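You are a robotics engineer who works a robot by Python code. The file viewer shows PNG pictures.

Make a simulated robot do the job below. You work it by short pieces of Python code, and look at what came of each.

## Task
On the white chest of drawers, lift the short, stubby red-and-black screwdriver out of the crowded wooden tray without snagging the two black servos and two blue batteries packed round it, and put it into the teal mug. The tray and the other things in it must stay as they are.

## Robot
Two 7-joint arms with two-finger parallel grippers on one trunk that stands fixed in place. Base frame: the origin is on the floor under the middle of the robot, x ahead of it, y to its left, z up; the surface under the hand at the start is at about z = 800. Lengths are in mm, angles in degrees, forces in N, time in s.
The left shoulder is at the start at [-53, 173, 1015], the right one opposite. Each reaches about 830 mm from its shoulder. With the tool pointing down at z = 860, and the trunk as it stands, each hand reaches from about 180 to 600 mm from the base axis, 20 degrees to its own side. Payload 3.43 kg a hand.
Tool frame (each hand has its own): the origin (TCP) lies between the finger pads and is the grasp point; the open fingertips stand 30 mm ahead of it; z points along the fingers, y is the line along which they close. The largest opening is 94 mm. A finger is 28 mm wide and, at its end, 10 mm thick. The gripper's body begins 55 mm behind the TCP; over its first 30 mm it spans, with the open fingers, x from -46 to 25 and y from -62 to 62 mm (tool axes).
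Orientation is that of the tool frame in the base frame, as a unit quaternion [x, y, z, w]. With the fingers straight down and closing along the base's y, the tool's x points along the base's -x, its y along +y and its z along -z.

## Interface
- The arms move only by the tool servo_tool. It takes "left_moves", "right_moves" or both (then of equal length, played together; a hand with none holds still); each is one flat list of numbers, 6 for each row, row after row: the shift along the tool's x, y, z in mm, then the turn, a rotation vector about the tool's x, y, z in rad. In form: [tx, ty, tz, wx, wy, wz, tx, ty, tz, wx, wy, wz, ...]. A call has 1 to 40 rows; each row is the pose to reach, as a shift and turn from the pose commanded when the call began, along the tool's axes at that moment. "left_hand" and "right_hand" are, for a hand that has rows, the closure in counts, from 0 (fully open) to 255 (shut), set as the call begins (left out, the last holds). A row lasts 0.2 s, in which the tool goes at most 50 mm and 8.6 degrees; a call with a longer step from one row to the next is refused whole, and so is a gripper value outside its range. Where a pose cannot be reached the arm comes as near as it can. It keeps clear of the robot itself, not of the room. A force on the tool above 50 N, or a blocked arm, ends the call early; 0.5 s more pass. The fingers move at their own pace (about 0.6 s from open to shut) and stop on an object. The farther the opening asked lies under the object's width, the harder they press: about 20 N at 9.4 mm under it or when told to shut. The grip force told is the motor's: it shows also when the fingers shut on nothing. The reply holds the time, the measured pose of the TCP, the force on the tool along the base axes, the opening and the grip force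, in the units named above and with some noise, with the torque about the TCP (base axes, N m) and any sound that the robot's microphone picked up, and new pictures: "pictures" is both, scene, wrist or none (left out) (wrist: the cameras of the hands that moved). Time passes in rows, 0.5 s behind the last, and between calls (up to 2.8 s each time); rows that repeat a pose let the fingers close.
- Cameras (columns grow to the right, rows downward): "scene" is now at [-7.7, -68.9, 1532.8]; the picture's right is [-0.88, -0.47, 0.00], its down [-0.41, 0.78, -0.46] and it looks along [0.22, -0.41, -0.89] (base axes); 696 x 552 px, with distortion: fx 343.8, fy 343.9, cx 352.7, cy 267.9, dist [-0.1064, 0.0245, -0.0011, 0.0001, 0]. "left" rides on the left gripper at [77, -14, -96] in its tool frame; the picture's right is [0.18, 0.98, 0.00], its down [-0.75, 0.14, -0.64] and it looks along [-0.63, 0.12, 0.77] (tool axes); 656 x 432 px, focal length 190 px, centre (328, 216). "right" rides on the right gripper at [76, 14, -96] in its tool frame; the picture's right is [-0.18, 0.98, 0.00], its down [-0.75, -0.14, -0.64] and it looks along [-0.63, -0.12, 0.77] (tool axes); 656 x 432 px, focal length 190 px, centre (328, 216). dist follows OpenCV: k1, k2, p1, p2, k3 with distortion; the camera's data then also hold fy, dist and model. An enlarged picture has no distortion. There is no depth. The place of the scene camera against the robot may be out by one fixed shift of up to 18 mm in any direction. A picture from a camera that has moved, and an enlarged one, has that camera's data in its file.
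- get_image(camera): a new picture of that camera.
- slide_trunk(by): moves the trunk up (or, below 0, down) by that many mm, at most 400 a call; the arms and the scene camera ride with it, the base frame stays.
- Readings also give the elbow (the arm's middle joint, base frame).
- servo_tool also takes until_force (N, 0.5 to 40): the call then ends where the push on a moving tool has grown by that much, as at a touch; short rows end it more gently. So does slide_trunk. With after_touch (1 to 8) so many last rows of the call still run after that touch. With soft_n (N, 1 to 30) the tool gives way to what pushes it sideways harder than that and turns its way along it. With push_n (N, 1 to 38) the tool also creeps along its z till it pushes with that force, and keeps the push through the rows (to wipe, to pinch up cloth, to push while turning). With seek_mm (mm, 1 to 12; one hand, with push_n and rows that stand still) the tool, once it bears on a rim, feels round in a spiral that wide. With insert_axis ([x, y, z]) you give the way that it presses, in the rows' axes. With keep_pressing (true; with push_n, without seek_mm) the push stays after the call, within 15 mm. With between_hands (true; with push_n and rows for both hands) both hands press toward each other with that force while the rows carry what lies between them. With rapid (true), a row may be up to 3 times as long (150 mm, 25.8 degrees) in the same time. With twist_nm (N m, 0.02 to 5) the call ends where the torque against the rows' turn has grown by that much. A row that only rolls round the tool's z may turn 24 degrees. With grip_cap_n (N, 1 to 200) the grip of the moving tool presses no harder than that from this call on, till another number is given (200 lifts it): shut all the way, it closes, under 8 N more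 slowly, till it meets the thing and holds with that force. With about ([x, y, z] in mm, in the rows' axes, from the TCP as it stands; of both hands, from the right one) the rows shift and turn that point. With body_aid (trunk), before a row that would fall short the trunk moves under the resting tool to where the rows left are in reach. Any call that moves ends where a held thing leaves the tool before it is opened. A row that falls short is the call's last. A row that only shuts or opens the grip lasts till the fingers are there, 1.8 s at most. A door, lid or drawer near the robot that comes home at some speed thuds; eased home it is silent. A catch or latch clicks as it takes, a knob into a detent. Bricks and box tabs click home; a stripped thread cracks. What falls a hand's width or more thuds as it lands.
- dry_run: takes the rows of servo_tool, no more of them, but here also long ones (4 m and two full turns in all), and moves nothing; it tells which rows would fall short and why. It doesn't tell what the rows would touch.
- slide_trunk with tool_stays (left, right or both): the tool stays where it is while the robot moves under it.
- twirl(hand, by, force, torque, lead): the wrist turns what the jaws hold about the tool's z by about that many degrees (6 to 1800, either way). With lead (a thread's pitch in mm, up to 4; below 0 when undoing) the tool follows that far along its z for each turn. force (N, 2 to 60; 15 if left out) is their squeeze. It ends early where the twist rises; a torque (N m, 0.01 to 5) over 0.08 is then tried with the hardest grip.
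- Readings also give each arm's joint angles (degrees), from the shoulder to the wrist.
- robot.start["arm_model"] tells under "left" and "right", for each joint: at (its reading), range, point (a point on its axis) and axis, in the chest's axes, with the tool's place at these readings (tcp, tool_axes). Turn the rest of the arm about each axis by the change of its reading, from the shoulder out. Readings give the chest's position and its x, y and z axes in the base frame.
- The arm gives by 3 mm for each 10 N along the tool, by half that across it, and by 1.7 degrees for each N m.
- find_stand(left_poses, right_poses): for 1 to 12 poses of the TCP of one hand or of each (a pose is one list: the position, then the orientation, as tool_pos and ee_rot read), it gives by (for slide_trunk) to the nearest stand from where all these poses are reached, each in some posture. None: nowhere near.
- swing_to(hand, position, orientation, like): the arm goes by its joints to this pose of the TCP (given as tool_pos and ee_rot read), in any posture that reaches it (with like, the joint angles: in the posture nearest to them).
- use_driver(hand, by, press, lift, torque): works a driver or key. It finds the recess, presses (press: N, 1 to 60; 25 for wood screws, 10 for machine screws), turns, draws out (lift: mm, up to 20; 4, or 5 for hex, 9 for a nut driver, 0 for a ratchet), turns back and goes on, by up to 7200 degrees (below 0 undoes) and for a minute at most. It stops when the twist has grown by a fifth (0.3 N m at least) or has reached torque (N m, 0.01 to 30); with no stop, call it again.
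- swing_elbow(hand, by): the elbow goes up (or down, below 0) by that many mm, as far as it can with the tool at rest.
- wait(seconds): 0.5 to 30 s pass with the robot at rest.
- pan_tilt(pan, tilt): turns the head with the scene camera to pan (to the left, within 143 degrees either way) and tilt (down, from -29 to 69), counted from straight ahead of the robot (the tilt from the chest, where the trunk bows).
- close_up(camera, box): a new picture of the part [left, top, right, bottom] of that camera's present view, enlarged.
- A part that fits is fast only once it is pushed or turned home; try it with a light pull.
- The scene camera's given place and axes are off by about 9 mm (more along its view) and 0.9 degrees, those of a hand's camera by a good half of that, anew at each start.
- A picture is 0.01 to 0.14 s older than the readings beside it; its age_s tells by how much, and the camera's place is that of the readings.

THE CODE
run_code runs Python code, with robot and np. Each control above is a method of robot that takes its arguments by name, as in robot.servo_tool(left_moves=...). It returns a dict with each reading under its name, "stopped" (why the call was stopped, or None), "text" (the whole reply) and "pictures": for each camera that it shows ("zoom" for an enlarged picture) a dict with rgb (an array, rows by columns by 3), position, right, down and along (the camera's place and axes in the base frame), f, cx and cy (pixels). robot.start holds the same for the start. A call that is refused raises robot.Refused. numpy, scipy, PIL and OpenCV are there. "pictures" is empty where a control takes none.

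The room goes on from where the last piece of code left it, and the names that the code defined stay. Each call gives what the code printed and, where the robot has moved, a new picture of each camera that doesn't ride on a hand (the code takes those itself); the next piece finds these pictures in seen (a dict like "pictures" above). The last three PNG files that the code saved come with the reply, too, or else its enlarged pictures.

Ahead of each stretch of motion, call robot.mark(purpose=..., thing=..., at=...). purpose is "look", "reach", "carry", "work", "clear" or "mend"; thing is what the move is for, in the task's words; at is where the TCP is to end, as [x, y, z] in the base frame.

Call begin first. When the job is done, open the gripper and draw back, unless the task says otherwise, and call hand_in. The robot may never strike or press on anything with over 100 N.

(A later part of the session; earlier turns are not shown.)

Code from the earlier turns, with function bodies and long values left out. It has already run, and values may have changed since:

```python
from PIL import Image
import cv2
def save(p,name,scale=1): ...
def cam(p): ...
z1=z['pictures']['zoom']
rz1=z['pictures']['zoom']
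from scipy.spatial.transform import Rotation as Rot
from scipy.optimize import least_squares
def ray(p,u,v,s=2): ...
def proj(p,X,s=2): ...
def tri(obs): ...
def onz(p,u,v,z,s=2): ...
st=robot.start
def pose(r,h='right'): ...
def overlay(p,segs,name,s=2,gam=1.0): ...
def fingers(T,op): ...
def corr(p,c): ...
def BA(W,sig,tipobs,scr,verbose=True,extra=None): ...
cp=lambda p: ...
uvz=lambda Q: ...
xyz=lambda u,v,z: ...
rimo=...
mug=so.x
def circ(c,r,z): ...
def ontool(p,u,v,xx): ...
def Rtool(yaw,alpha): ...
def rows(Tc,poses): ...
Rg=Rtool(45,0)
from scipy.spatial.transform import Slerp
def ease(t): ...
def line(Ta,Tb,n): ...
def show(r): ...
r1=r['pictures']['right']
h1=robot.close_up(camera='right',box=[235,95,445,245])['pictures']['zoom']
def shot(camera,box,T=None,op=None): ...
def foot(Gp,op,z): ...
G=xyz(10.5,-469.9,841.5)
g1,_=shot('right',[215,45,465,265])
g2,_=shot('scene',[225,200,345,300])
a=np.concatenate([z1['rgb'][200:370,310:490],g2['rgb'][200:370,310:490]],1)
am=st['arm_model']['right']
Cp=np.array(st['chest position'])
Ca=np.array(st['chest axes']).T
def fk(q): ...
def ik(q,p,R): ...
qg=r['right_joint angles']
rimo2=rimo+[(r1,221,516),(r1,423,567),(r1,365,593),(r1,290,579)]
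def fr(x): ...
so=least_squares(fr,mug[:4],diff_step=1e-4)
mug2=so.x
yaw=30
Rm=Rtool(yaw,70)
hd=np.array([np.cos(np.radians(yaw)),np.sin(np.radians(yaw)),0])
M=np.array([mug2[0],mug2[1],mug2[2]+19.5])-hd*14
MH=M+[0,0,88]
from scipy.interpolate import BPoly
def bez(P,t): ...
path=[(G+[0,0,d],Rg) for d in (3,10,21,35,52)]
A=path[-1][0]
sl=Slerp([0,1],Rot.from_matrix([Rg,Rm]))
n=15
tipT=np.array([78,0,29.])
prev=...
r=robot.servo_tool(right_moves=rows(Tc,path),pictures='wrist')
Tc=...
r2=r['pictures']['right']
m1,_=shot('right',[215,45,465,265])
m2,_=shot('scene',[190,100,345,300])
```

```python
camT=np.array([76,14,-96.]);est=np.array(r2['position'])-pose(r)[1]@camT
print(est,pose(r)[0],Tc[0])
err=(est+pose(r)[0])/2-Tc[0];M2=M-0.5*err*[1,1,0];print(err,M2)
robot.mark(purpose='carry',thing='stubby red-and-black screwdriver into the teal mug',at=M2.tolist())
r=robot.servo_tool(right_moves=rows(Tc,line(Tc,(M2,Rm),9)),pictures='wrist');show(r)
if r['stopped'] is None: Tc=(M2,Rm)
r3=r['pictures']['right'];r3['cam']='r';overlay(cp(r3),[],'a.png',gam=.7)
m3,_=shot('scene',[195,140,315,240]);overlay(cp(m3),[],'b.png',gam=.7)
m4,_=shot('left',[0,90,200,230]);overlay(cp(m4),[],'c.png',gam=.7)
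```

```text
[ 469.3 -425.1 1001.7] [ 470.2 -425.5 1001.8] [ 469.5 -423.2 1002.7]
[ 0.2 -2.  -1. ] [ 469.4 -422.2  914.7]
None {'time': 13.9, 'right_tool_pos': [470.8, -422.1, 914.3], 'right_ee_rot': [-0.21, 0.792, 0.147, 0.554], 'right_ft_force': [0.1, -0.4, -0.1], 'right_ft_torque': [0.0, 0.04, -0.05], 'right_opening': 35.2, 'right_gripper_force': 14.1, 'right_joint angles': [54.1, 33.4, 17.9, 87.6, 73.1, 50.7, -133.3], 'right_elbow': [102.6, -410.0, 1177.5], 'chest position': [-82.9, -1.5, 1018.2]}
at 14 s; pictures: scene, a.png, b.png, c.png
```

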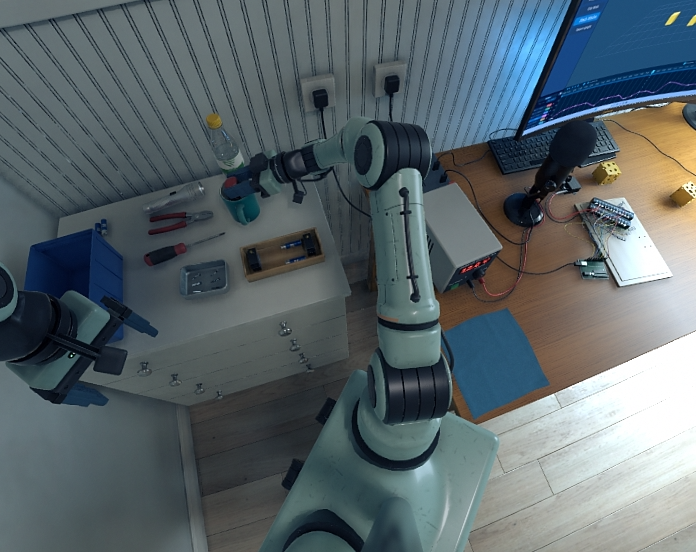

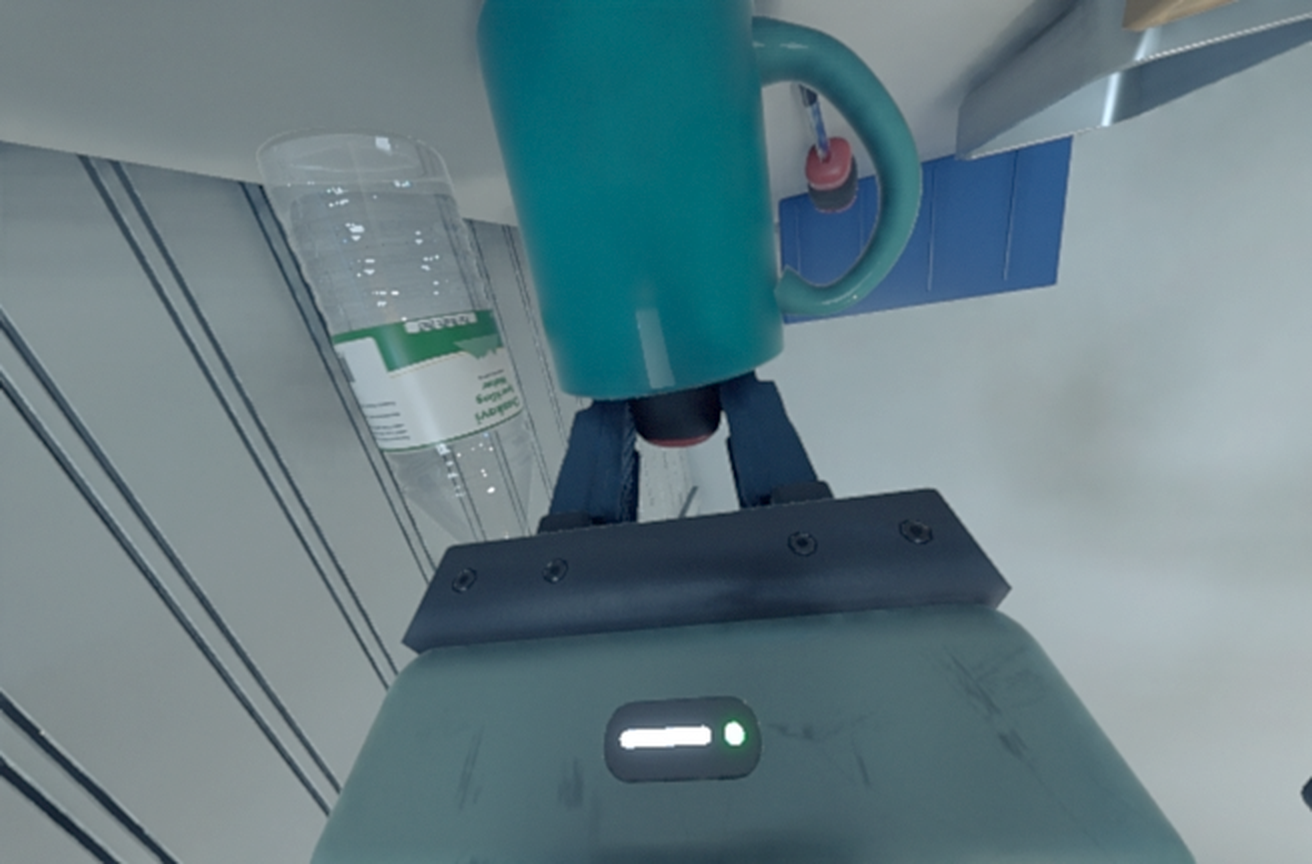

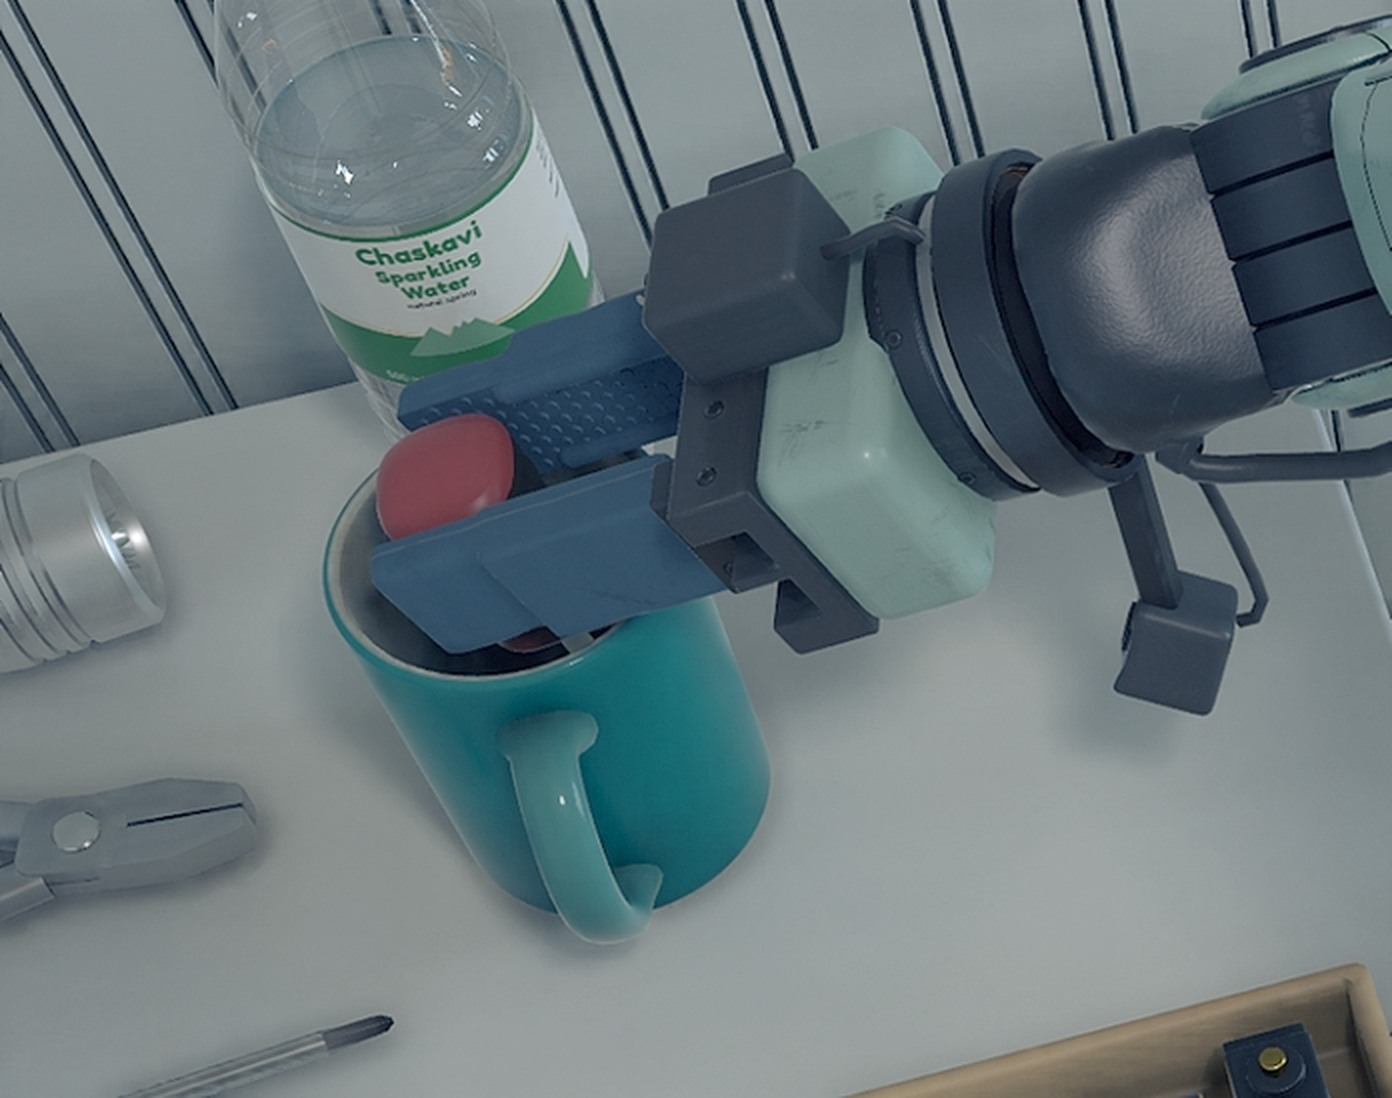

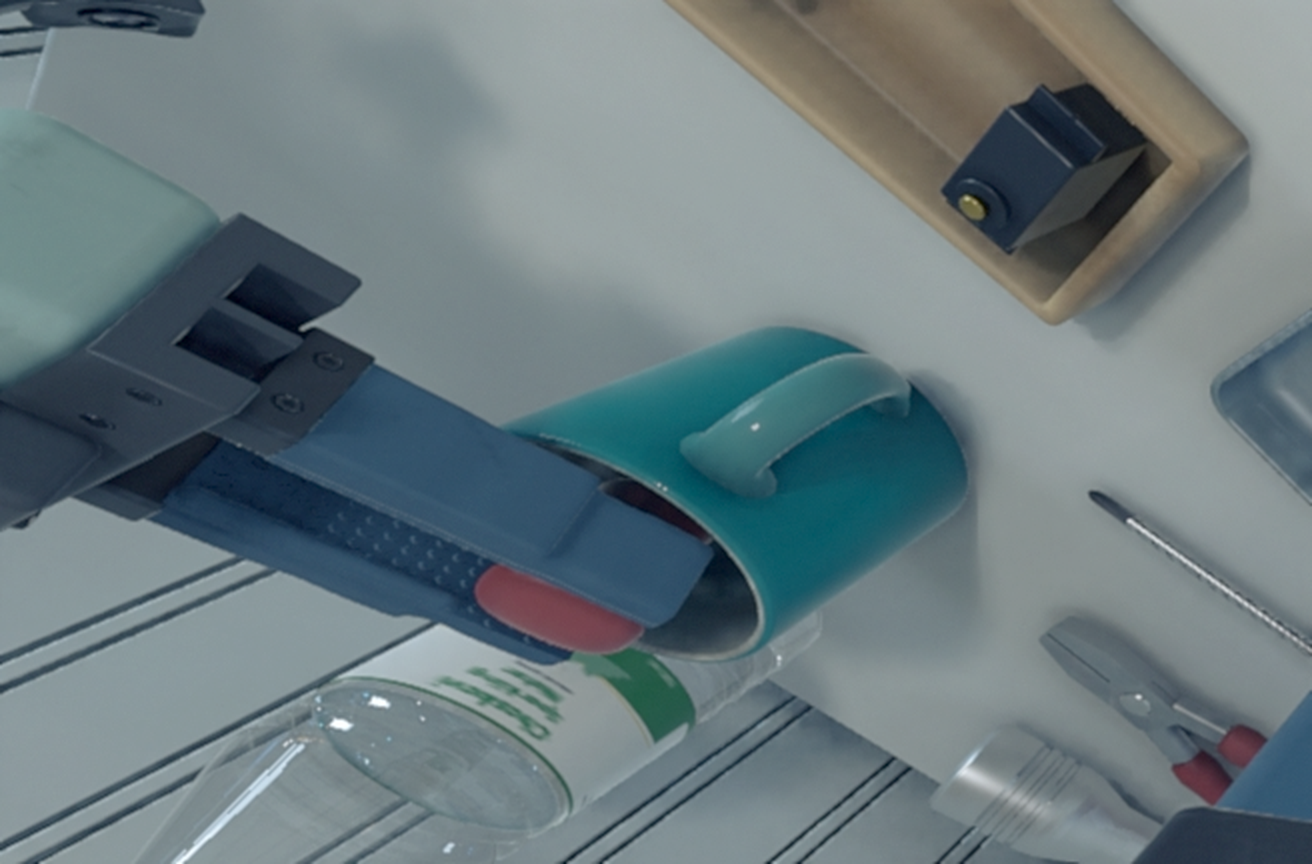

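```python
robot.mark(purpose='clear',thing='stubby red-and-black screwdriver in the teal mug',at=M2.tolist())
r=robot.servo_tool(right_moves=[0]*6,right_hand=136,pictures='wrist');print(r['text'])
m3,_=shot('scene',[195,140,315,240]);overlay(cp(m3),[],'b.png',gam=.7)
```

```text
time: 14.4
left_tool_pos: [297.2, -2.0, 1109.4]
left_ee_rot: [0.0, 1.0, 0.0, 0.0]
left_ft_force: [0.8, 0.5, 0.5]
left_mean force: [0.19, 0.25, 0.14]
left_ft_torque: [0.04, 0.02, 0.01]
left_opening: 94.2
left_gripper_force: 0.0
left_joint angles: [-41.9, 15.5, 0.9, 88.7, -20.2, 84.3, 45.0]
left_elbow: [78.0, 200.2, 1311.9]
right_tool_pos: [470.7, -421.9, 914.4]
right_ee_rot: [-0.21, 0.792, 0.147, 0.554]
right_ft_force: [0.0, 0.0, 0.1]
right_mean force: [0.11, 0.01, -0.28]
right_ft_torque: [0.0, 0.0, 0.03]
right_opening: 44.4
right_gripper_force: 0.0
right_joint angles: [54.1, 33.4, 17.9, 87.6, 73.1, 50.7, -133.3]
right_elbow: [102.6, -410.0, 1177.5]
right joints allow a turn about the tool's z of: [300.0, -40.0]
trunk travel left (down, up): [-291.0, 45.0]
chest position: [-83.0, -1.4, 1018.2]
chest axes: [[0.9911, 0.0, -0.1333], [0.0, 1.0, 0.0], [0.1333, 0.0, 0.9911]]
head pan, tilt: [-62.2, 62.5]
at 14 s; pictures: scene, b.png
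```

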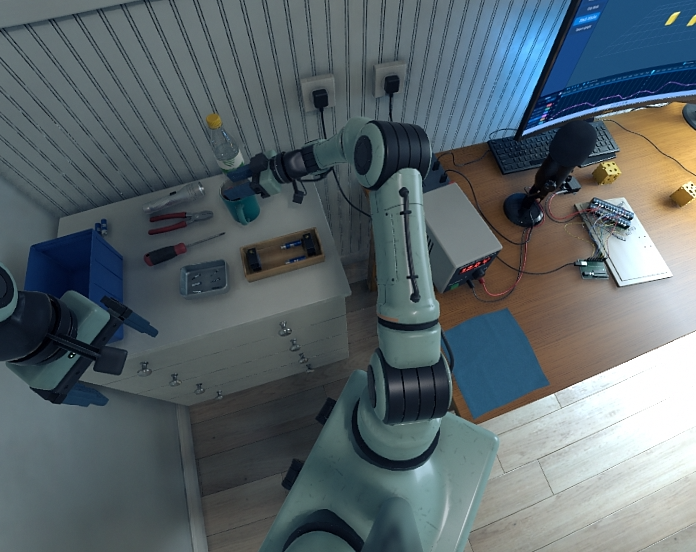

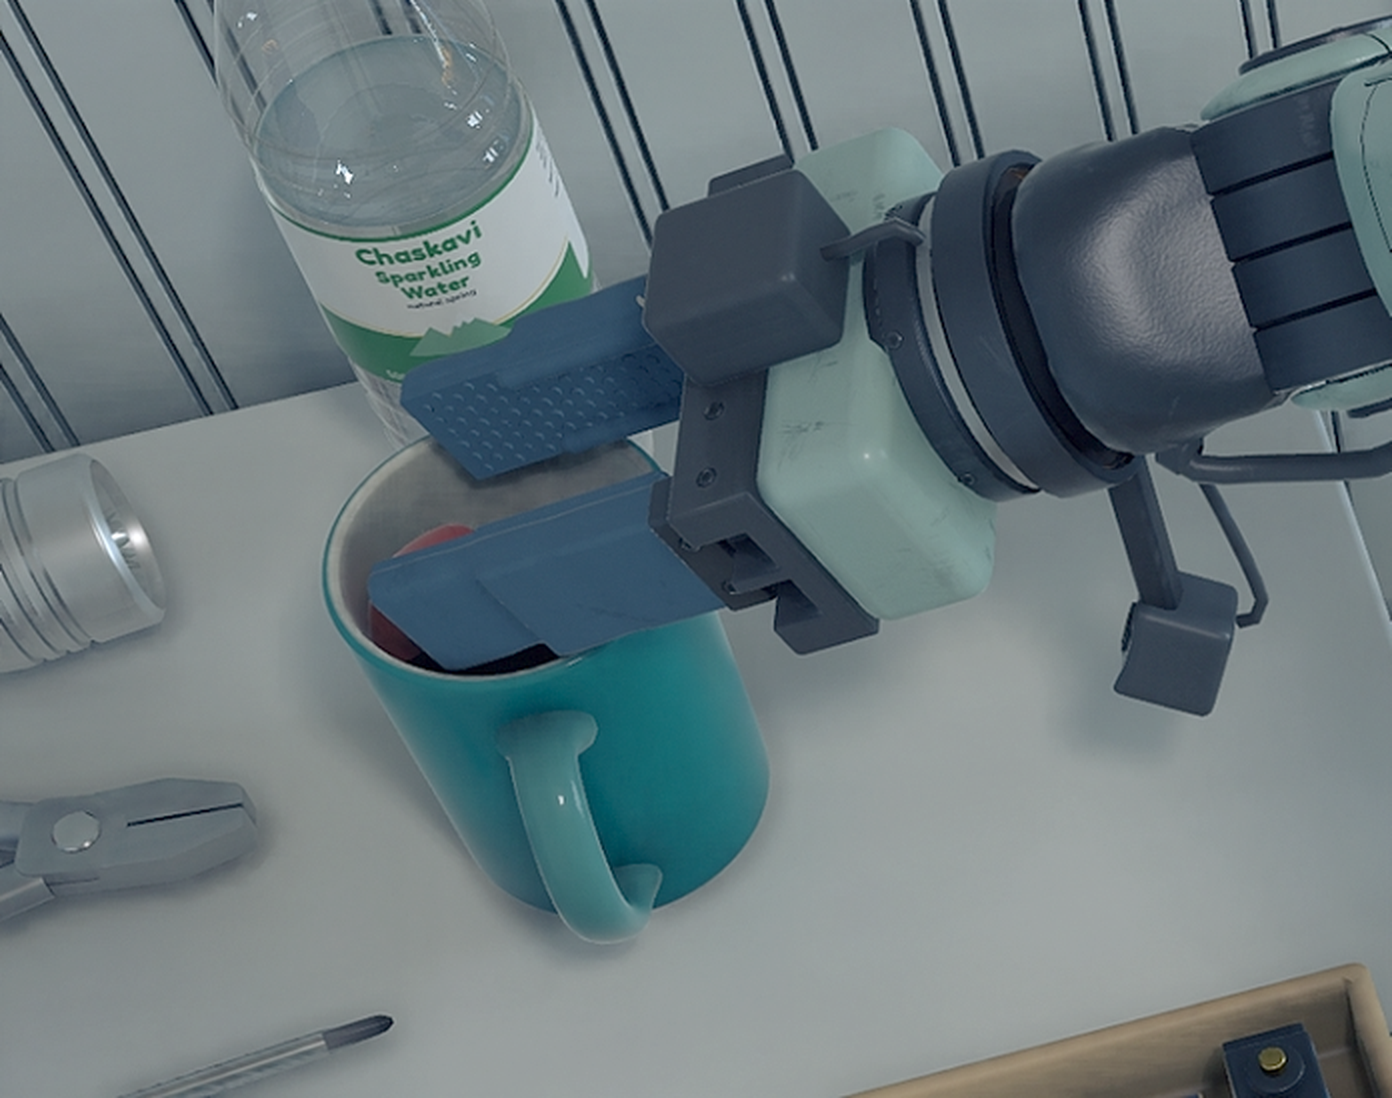

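```python
k=np.array([0,0,1.]);E=M2+k*115-hd*90
robot.mark(purpose='clear',thing='teal mug',at=E.tolist())
p1=[(M2+k*a-hd*b,Rm) for a,b in [(6,0),(20,3),(40,16),(60,35)]]
r=robot.servo_tool(right_moves=rows(Tc,p1));show(r)
if r['stopped'] is None:
    Tc=p1[-1]
    p2=[(M2+k*a-hd*b,Rm) for a,b in [(78,53),(96,71),(109,84),(115,90)]]
    r=robot.servo_tool(right_moves=rows(Tc,p2),right_hand=0);show(r);Tc=p2[-1]
e1,_=shot('scene',[130,130,350,310]);overlay(e1,[],'a.png',gam=.7)
e2,_=shot('scene',[225,200,345,300])
a=np.concatenate([z1['rgb'],e2['rgb']],1);Image.fromarray(((a/255)**.7*255).astype(np.uint8)).save('b.png')
e3,_=shot('left',[0,90,200,230]);overlay(e3,[],'c.png',gam=.7)
```

```text
None {'time': 15.7, 'right_tool_pos': [438.7, -439.8, 974.4], 'right_ee_rot': [-0.21, 0.792, 0.146, 0.554], 'right_ft_force': [0.3, -0.2, 0.1], 'right_ft_torque': [0.01, 0.01, -0.01], 'right_opening': 44.4, 'right_gripper_force': 0.1, 'right_joint angles': [57.3, 24.3, 16.8, 90.4, 70.8, 56.4, -127.3], 'right_elbow': [72.9, -394.2, 1216.9], 'chest position': [-83.0, -1.4, 1018.2]}
None {'time': 17.0, 'right_tool_pos': [391.8, -467.4, 1027.8], 'right_ee_rot': [-0.21, 0.792, 0.146, 0.554], 'right_ft_force': [-0.5, 0.0, 0.0], 'right_ft_torque': [0.01, -0.03, -0.01], 'right_opening': 93.6, 'right_gripper_force': 0.0, 'right_joint angles': [62.4, 16.4, 14.5, 91.0, 68.6, 65.6, -122.0], 'right_elbow': [44.2, -374.4, 1253.2], 'chest position': [-82.9, -1.4, 1018.2]}
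at 17 s; pictures: scene, a.png, b.png, c.png
```

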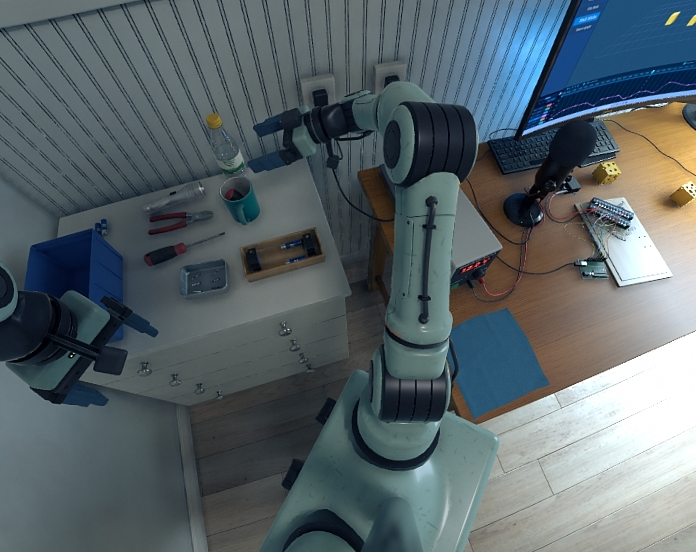

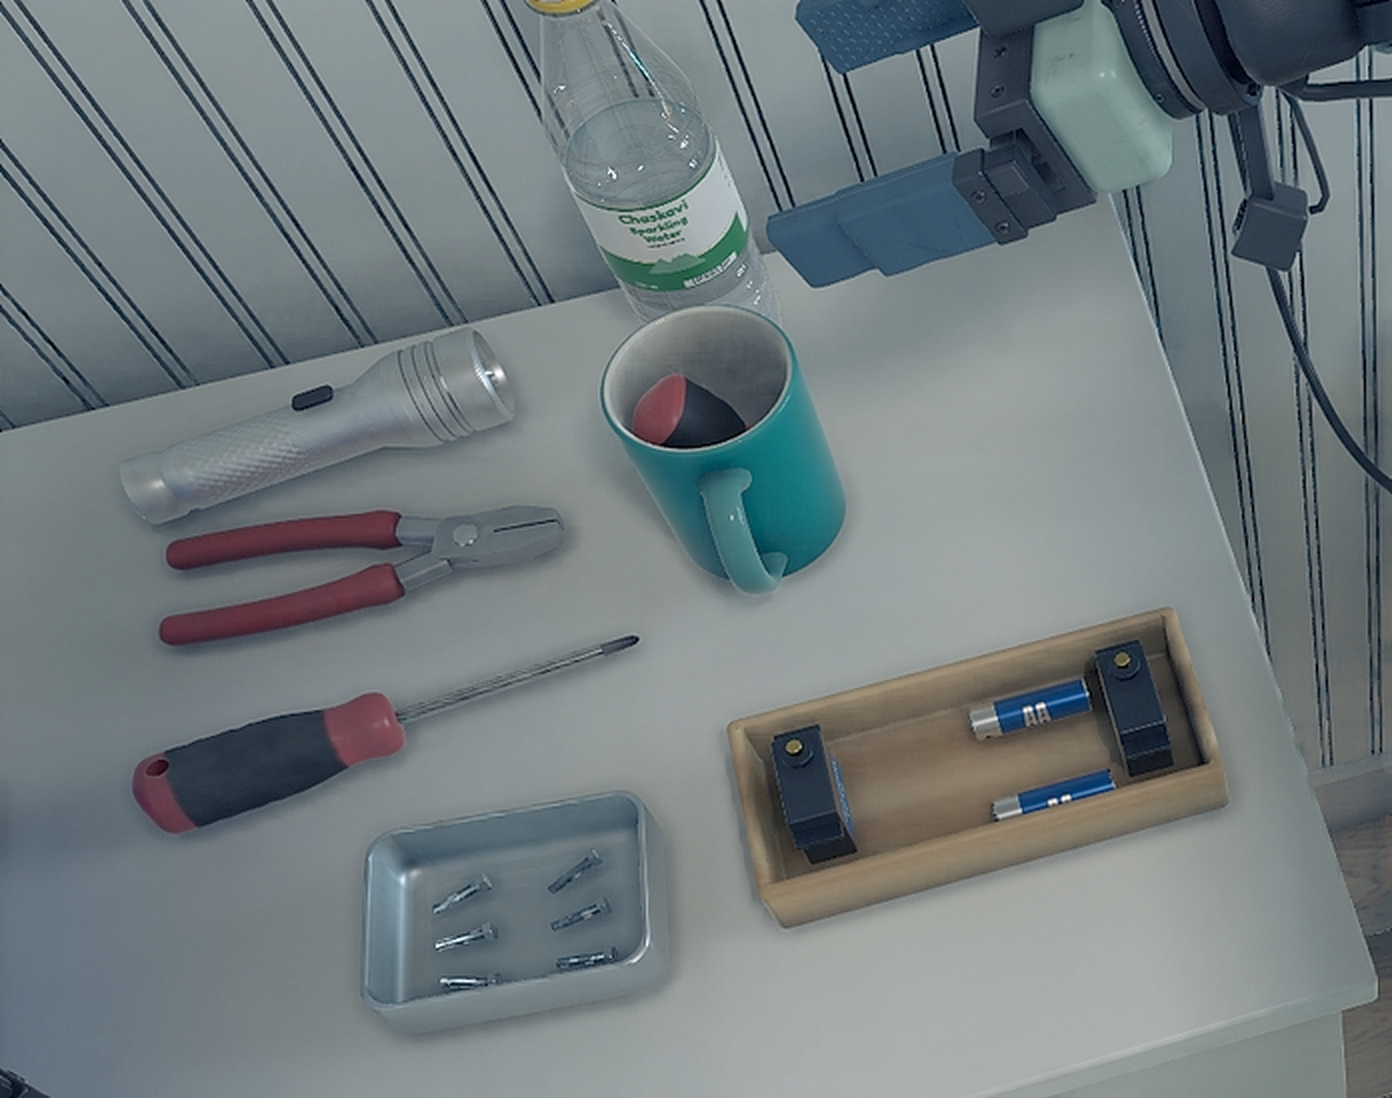

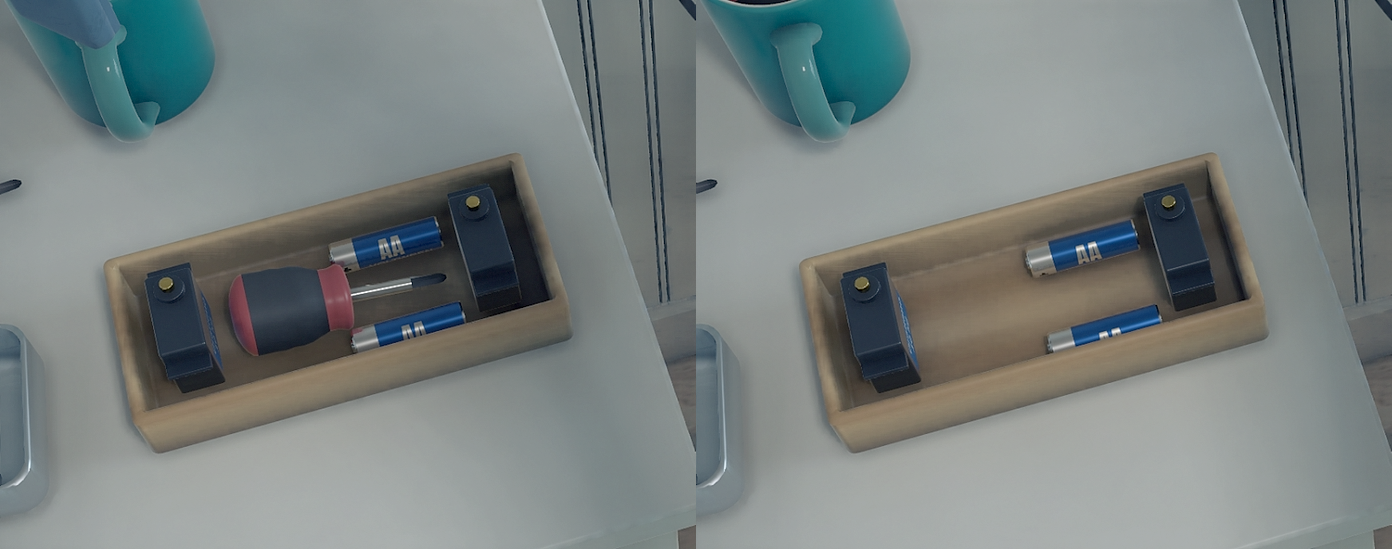

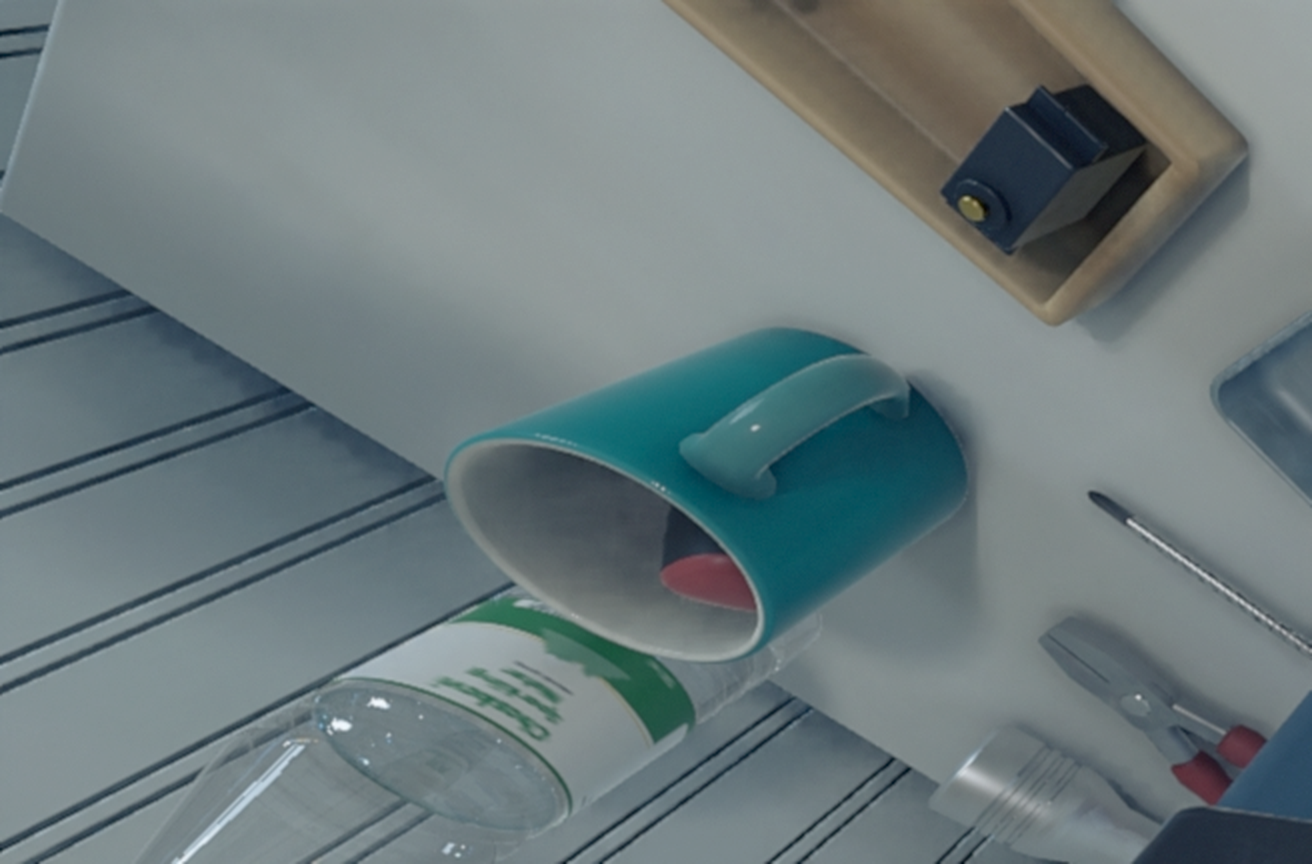

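Request:
hand_in()

```text
Handed in.
```

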